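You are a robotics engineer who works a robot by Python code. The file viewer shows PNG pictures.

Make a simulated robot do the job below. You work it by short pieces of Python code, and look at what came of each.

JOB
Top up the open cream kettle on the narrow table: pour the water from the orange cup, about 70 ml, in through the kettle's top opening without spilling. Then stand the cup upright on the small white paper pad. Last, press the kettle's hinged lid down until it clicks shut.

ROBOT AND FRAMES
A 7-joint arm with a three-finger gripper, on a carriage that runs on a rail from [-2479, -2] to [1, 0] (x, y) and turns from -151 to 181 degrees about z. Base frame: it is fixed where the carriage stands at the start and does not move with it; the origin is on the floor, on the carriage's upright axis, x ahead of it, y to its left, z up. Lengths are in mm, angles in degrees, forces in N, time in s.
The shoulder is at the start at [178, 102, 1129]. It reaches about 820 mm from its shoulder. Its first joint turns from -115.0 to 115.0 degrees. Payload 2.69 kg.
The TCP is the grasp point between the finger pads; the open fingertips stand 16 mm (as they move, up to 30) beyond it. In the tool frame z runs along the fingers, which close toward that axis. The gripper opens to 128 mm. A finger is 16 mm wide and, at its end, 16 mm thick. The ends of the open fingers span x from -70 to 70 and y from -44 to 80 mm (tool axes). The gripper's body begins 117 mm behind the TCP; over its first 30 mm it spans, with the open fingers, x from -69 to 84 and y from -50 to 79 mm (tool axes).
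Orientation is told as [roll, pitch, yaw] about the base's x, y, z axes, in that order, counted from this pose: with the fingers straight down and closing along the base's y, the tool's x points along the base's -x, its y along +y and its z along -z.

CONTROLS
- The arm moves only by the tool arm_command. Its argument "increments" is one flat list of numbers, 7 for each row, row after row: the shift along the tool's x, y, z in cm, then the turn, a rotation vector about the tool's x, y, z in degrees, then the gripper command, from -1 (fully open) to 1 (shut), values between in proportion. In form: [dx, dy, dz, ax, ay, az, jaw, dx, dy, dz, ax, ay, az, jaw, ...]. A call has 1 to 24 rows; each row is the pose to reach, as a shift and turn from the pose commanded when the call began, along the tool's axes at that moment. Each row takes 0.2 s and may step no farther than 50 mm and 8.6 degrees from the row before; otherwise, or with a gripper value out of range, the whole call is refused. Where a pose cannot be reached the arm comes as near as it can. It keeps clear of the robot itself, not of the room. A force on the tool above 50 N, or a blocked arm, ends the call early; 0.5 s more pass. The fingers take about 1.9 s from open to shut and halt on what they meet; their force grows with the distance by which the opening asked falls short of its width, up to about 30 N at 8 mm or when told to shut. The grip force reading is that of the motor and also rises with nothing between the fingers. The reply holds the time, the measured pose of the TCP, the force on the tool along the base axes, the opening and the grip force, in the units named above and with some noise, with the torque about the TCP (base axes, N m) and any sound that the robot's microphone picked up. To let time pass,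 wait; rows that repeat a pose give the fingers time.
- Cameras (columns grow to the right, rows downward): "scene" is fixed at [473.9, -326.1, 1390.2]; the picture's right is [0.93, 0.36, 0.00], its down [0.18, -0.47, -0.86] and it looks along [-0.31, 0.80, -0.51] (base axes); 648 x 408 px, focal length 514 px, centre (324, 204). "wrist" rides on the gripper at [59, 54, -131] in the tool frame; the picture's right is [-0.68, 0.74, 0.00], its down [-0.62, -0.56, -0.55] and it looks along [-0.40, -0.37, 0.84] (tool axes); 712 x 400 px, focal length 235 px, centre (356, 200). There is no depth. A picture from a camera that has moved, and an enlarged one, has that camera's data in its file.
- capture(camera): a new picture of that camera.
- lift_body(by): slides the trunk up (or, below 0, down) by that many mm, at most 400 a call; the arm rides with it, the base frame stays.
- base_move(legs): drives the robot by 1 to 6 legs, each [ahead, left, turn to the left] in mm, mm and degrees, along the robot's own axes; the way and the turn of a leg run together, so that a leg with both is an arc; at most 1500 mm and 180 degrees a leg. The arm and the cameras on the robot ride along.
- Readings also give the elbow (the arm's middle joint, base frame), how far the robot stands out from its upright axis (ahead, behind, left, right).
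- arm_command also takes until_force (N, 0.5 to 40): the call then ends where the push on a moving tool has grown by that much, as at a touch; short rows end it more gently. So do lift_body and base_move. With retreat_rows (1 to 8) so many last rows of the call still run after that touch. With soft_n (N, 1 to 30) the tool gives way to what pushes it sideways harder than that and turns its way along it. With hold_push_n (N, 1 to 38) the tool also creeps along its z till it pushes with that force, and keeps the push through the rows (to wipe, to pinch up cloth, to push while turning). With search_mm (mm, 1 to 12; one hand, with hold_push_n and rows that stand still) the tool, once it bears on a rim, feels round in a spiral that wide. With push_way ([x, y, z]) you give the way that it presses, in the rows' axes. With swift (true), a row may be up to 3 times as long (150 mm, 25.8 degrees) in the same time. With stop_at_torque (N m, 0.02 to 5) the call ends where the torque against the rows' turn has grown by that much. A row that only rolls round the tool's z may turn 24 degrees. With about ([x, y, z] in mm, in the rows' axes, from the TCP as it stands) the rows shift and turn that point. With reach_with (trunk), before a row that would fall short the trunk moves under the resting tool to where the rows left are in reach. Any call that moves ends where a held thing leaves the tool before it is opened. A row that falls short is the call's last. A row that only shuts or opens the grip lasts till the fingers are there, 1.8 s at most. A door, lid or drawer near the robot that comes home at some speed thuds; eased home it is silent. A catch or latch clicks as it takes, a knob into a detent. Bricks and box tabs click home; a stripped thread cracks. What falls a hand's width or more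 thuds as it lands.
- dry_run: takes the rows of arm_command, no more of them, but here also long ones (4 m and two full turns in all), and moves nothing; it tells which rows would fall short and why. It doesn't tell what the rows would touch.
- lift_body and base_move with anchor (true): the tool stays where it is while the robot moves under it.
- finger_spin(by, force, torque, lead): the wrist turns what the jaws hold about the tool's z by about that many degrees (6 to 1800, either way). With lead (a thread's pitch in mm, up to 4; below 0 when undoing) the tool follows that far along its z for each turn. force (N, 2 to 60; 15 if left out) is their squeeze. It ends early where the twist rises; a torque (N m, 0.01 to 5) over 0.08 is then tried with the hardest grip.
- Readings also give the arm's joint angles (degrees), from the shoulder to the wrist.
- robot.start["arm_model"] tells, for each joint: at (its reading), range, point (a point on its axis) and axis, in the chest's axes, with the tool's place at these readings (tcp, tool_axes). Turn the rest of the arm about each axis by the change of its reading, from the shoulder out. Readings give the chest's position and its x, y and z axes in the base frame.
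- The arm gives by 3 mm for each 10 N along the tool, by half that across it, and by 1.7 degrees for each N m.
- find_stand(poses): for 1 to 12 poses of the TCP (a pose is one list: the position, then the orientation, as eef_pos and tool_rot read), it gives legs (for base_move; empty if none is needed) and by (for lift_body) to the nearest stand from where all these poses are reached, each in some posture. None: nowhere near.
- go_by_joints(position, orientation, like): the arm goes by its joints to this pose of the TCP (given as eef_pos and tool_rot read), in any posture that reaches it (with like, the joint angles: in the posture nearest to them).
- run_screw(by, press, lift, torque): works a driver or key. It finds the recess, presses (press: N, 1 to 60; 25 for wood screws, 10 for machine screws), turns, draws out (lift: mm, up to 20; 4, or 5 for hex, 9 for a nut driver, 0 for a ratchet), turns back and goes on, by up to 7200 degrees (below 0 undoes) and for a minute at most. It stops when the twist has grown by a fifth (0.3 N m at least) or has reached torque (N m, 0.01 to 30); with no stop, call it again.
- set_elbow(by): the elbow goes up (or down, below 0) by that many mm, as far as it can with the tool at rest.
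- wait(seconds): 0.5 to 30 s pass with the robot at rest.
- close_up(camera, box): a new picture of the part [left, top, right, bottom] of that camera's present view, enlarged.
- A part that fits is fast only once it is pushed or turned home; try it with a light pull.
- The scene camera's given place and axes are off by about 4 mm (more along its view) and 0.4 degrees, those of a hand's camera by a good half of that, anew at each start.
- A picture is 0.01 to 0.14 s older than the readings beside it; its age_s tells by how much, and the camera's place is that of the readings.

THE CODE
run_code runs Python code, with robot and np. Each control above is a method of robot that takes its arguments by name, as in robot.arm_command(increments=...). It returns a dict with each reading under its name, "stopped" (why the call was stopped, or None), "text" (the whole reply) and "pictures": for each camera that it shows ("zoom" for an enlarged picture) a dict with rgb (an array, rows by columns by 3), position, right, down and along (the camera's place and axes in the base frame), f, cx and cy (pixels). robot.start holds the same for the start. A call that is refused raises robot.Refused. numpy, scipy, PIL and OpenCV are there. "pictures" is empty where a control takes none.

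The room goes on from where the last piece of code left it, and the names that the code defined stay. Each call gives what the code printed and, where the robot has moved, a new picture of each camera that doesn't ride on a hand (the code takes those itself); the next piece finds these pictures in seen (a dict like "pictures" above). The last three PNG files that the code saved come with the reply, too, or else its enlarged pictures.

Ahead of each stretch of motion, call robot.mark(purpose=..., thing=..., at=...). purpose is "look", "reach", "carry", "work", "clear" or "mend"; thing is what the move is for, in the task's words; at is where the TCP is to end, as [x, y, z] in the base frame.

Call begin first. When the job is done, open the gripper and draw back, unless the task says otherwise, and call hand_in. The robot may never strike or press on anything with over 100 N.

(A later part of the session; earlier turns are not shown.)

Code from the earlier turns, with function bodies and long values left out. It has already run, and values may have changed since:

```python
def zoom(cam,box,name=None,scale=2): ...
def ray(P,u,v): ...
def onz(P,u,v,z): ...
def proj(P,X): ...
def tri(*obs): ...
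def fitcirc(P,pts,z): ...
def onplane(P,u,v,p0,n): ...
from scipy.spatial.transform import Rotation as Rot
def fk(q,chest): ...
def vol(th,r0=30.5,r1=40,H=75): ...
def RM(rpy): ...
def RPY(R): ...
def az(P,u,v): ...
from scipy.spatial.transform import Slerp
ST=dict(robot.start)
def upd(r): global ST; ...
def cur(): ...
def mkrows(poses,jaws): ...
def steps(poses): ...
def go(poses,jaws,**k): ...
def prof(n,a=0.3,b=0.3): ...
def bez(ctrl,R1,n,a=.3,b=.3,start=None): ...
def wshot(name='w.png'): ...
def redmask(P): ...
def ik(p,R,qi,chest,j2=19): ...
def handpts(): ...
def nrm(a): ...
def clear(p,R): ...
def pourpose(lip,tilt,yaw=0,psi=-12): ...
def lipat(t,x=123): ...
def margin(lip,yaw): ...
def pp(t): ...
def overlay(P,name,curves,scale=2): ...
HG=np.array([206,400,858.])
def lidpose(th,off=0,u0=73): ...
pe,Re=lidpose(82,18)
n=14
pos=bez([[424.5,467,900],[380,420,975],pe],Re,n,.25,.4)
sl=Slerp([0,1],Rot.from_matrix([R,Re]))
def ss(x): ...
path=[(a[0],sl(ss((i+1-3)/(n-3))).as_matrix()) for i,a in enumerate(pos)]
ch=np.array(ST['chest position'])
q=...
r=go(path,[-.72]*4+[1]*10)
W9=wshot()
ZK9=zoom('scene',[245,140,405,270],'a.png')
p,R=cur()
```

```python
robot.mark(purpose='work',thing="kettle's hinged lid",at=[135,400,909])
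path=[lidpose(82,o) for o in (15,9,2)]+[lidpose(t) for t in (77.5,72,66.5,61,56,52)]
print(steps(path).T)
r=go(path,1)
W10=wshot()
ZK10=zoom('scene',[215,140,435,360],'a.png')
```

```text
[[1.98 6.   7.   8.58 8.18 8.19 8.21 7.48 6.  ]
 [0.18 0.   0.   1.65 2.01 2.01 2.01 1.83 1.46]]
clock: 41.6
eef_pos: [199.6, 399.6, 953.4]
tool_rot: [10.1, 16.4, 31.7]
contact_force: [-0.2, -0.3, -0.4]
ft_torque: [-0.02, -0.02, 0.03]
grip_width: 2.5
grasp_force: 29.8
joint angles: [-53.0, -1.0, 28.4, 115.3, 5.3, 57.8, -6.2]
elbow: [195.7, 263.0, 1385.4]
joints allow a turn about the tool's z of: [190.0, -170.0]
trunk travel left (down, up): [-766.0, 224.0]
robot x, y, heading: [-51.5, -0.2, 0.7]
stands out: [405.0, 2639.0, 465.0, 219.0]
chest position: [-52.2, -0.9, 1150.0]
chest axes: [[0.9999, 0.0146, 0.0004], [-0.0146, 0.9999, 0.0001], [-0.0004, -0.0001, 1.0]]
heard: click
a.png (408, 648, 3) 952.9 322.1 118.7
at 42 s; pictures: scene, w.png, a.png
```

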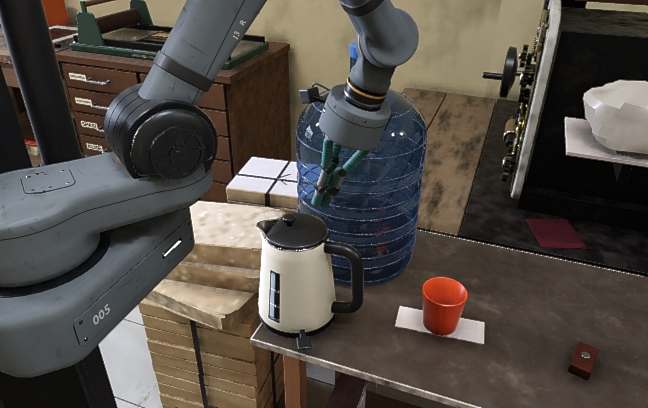

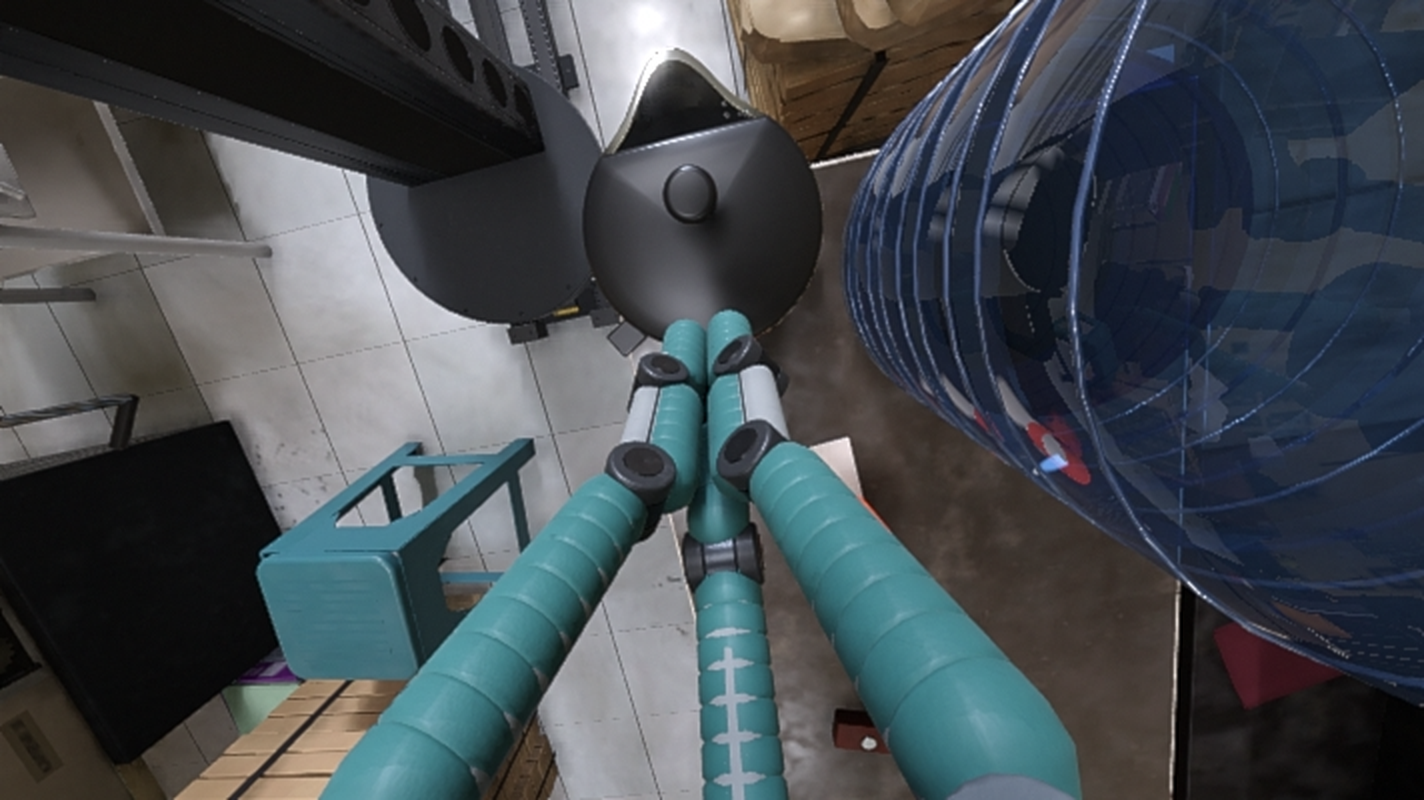

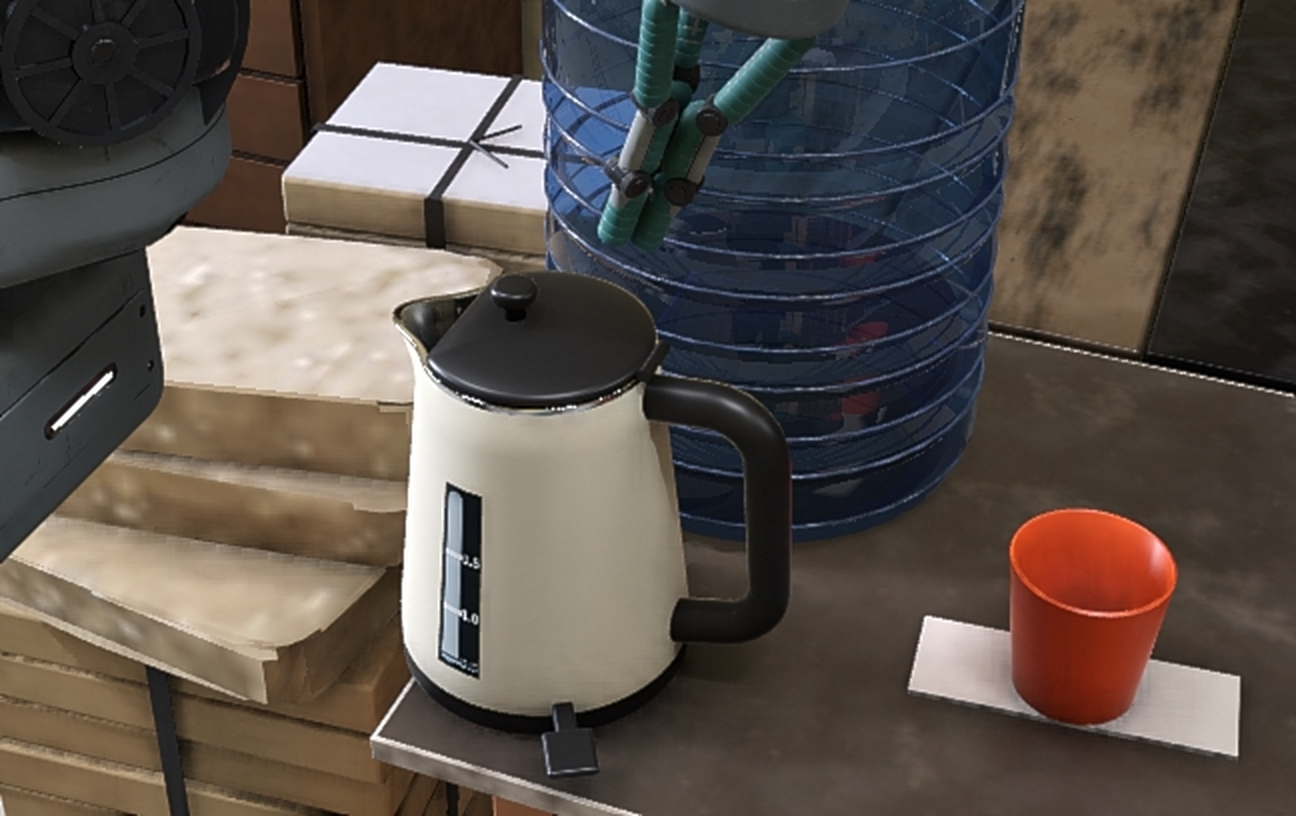

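```python
ZK11=zoom('scene',[245,200,345,265],'a.png')
print(tri((ZK10,514/2,290/2),(W10,689/2,193/2)))
print(tri((ZK10,428/2,357/2),(W10,606/2,154/2)))
```

```text
a.png (408, 648, 3) 3225.4 506.0 25.1
(array([125.81, 399.47, 884.02]), [np.float64(2.9348542226461696), np.float64(2.9348542226461496)])
(array([ 95.58, 362.26, 859.34]), [np.float64(3.2929391801057193), np.float64(3.2929391801057397)])
at 42 s; pictures: a.png
```

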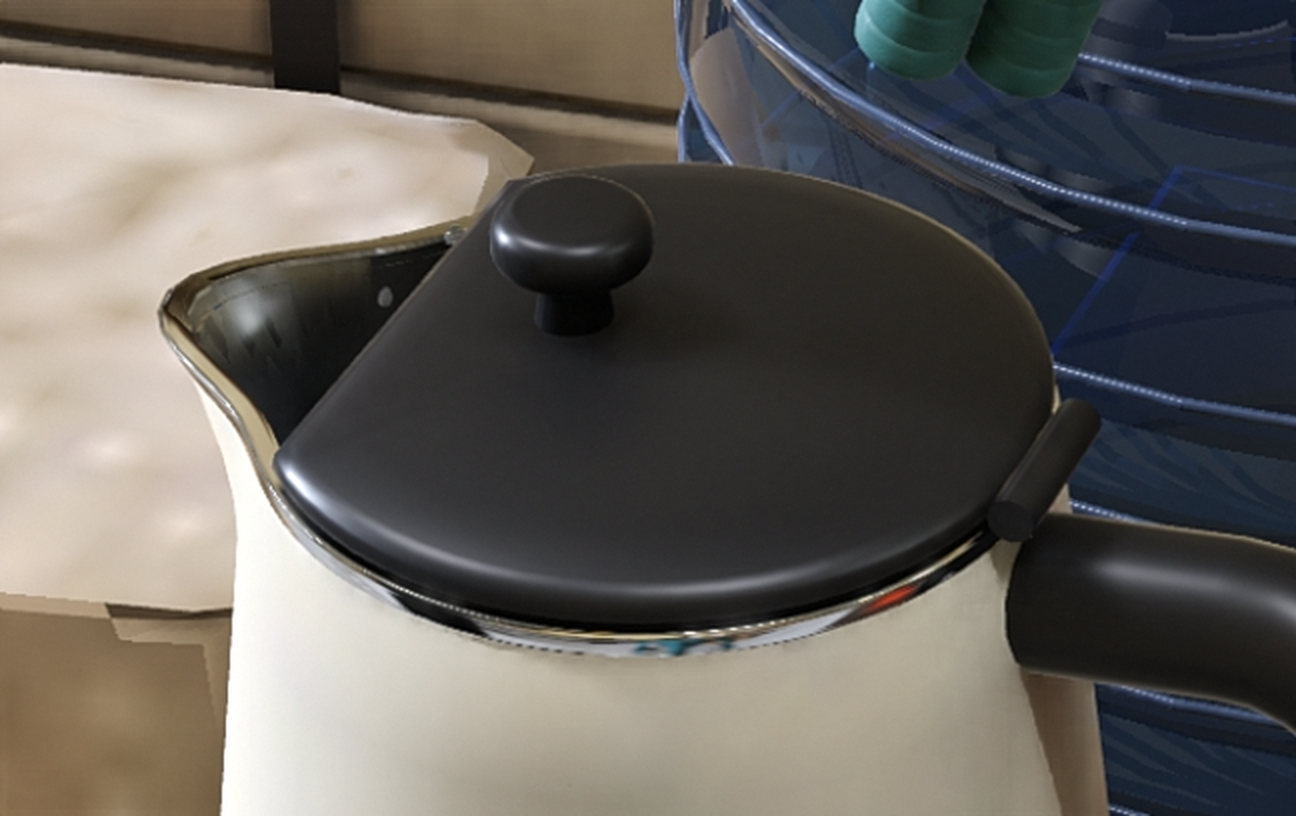

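```python
robot.mark(purpose='work',thing="kettle's hinged lid",at=[131,400,912])
Rl=RM([0,0,30])
path=bez([[150,400,953],[131,400,945],[131,400,924]],Rl,6); print(steps(path).T)
r=go(path,1)
if not r['stopped']:
    r=go([(np.array([131,400,z]),Rl) for z in (921,918,915.5,913.5,912,910.5,909,907.5,906,904.5,903,901.5,900)],1,until_force=12)
ZK12=zoom('scene',[245,200,345,265],'a.png')
```

```text
[[ 7.24 16.56 17.67 17.6  16.15  7.22]
 [ 1.67  3.83  4.09  4.09  3.83  1.67]]
clock: 43.2
eef_pos: [131.7, 400.2, 922.6]
tool_rot: [-0.3, 0.2, 29.9]
contact_force: [-1.0, 0.1, -0.6]
ft_torque: [0.01, -0.03, 0.02]
grip_width: 2.5
grasp_force: 29.7
joint angles: [-74.7, 4.3, 21.5, 134.9, -7.3, 27.7, 34.7]
elbow: [92.9, 283.3, 1404.0]
joints allow a turn about the tool's z of: [150.0, -220.0]
trunk travel left (down, up): [-766.0, 224.0]
robot x, y, heading: [-51.5, -0.2, 0.7]
stands out: [265.0, 2639.0, 468.0, 219.0]
chest position: [-51.9, -0.7, 1150.0]
chest axes: [[0.9999, 0.0146, 0.0001], [-0.0146, 0.9999, -0.0001], [-0.0001, 0.0001, 1.0]]
clock: 45.6
eef_pos: [131.2, 400.2, 912.3]
tool_rot: [0.0, -0.2, 29.9]
contact_force: [-0.6, -0.3, 2.4]
ft_torque: [0.01, -0.01, 0.02]
grip_width: 2.5
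grasp_force: 30.1
joint angles: [-74.9, 4.5, 23.3, 136.1, -6.4, 23.6, 35.8]
elbow: [93.5, 289.2, 1399.7]
joints allow a turn about the tool's z of: [150.0, -220.0]
trunk travel left (down, up): [-766.0, 224.0]
robot x, y, heading: [-51.5, -0.2, 0.7]
stands out: [265.0, 2639.0, 466.0, 219.0]
chest position: [-51.9, -1.0, 1149.9]
chest axes: [[0.9999, 0.0146, 0.0001], [-0.0146, 0.9999, 0.0002], [-0.0001, -0.0002, 1.0]]
stopped in row 9: the force on the tool changed by as much as was asked; the commanded pose now lies on the row's line, as far along as the tool got
STOPPED stopped in row 9: the force on the tool changed by as much as was asked; the commanded pose now lies on the row's line, as far along as the tool got
a.png (408, 648, 3) 3225.4 506.0 25.1
at 46 s; pictures: scene, a.png
```

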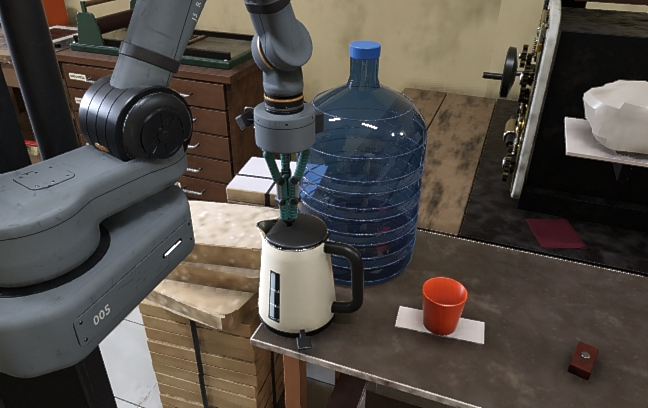

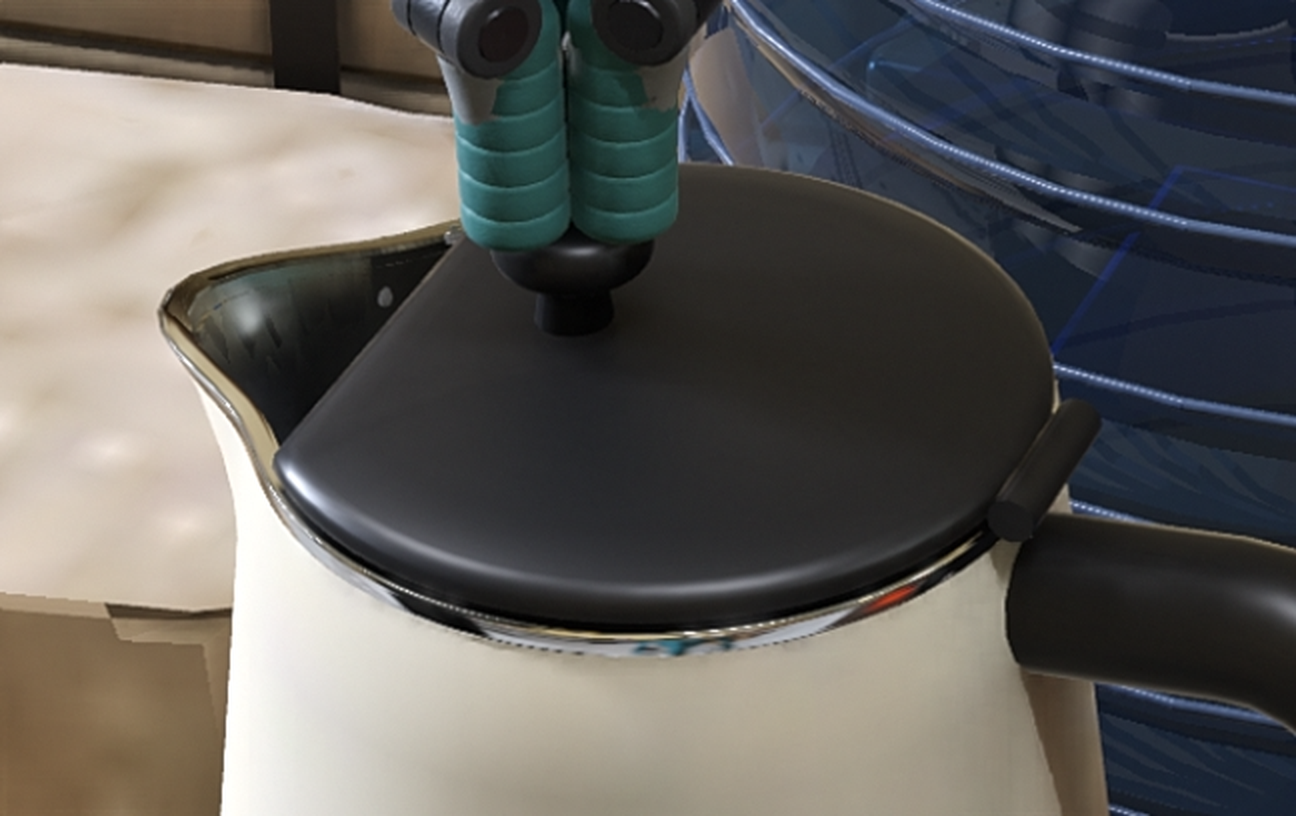

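```python
robot.mark(purpose='clear',thing="kettle's hinged lid",at=[160,350,1050])
path=bez([[131,400,1000],[160,350,1050]],Rl,9)
print(robot.dry_run(increments=mkrows(path,1))['text'])
r=go(path,[1]+[-1]*8)
W13=wshot()
Z13=zoom('scene',[235,195,505,385],'a.png')
ZKB2=zoom('scene',[245,260,375,360],'b.png')
```

```text
every row is in reach
clock: 47.7
eef_pos: [159.0, 349.8, 1050.7]
tool_rot: [0.2, 0.0, 29.9]
contact_force: [0.2, 0.3, -0.1]
ft_torque: [0.0, 0.04, -0.01]
grip_width: 128.0
grasp_force: 0.1
joint angles: [-66.3, 1.3, -4.3, 130.1, -16.9, 63.3, 18.6]
elbow: [72.4, 152.9, 1437.4]
joints allow a turn about the tool's z of: [170.0, -210.0]
trunk travel left (down, up): [-766.0, 224.0]
robot x, y, heading: [-51.5, -0.2, 0.7]
stands out: [305.0, 2639.0, 427.0, 219.0]
chest position: [-51.7, -1.0, 1150.0]
chest axes: [[0.9999, 0.0146, -0.0001], [-0.0146, 0.9999, 0.0002], [0.0001, -0.0002, 1.0]]
a.png (408, 648, 3) 1103.4 225.2 19.3
b.png (408, 648, 3) 2096.5 381.1 -228.5
at 48 s; pictures: scene, w.png, a.png, b.png
```

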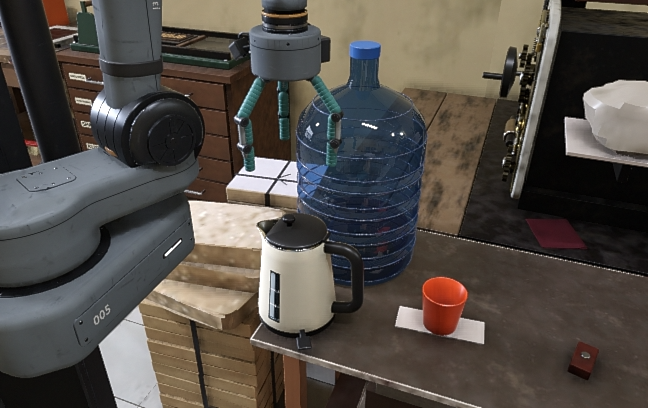

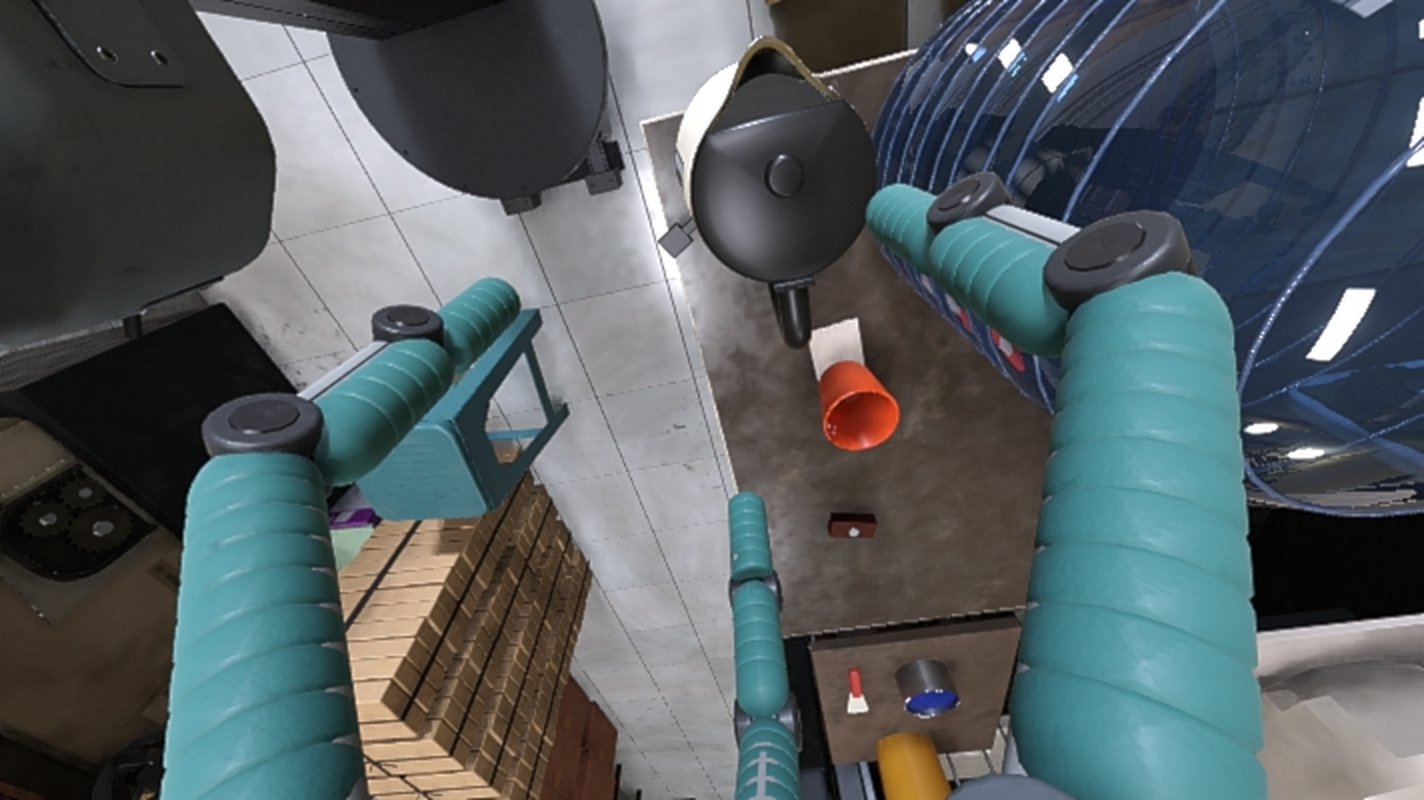

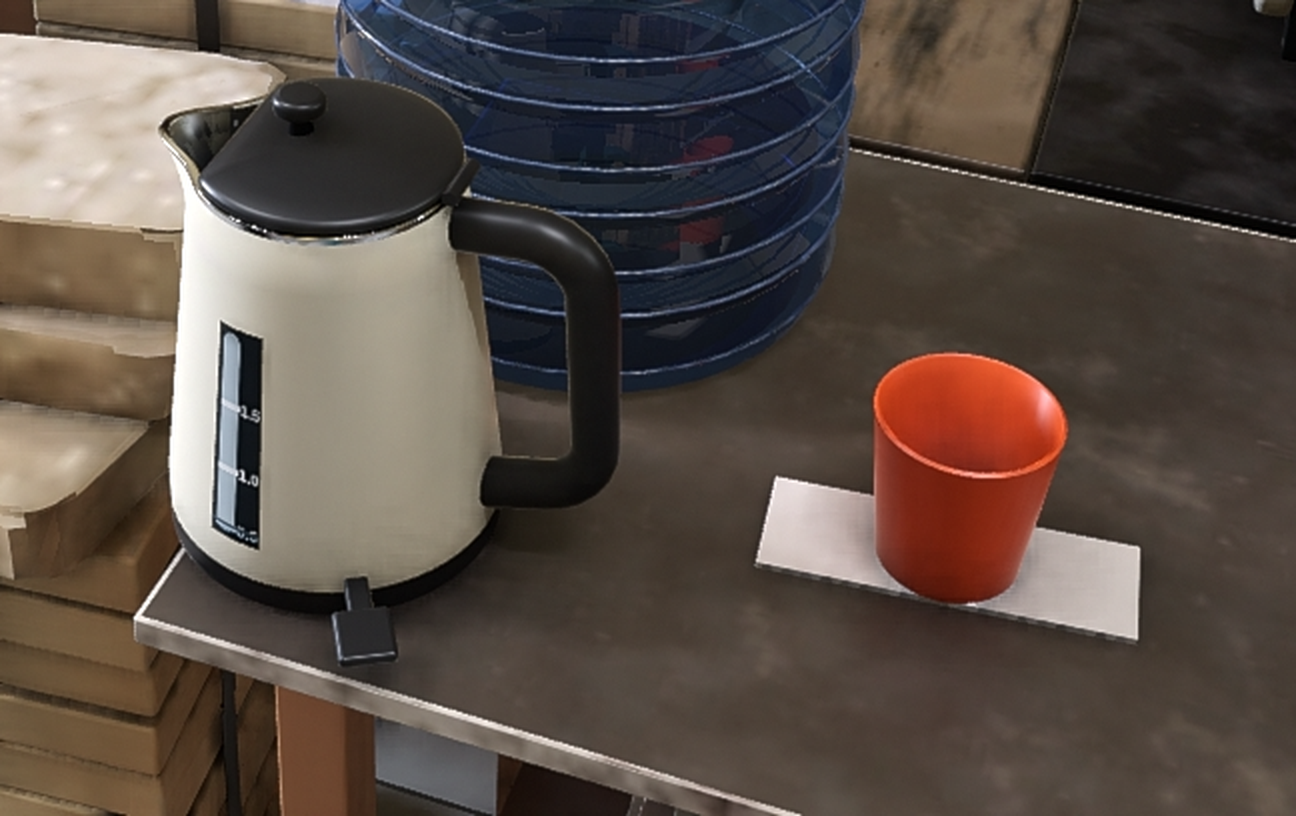

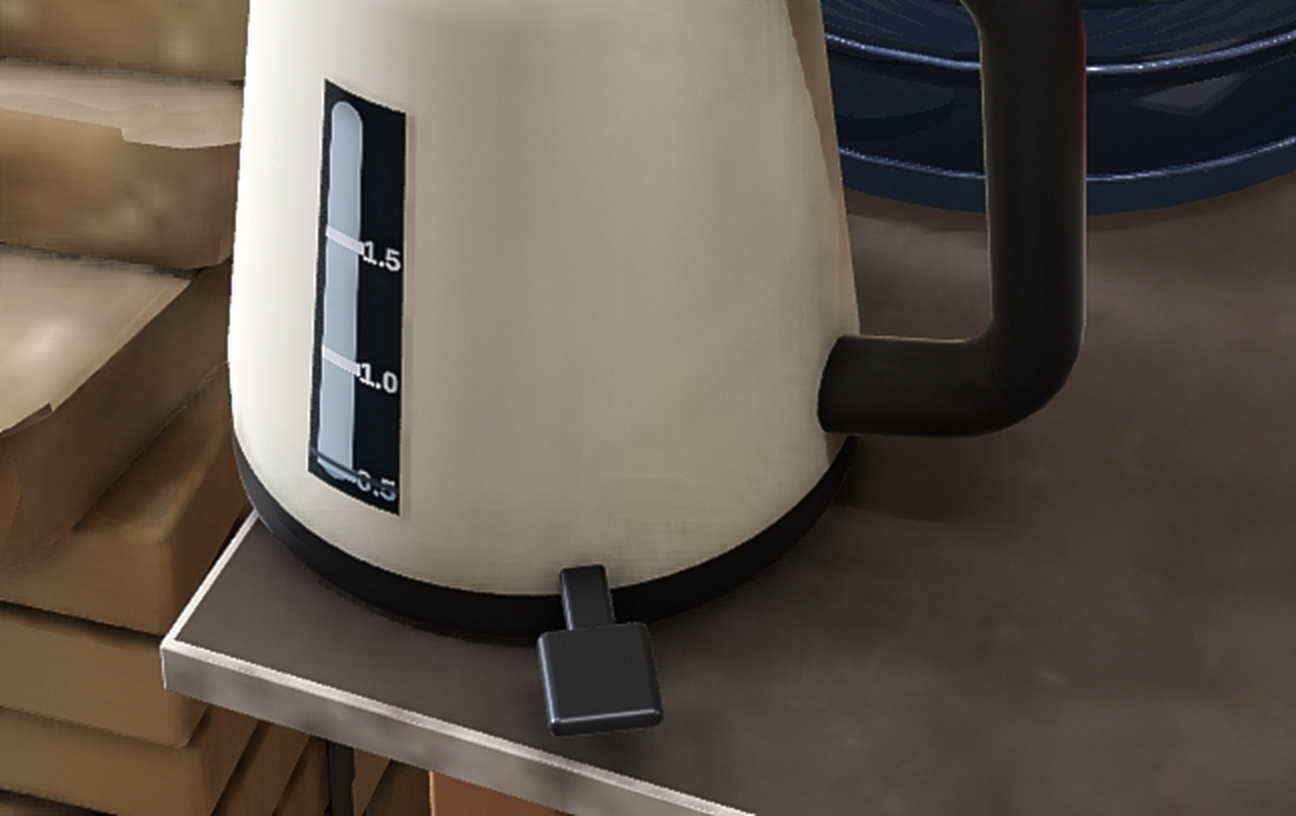

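Request:
hand_in()

```text
Handed in.
```

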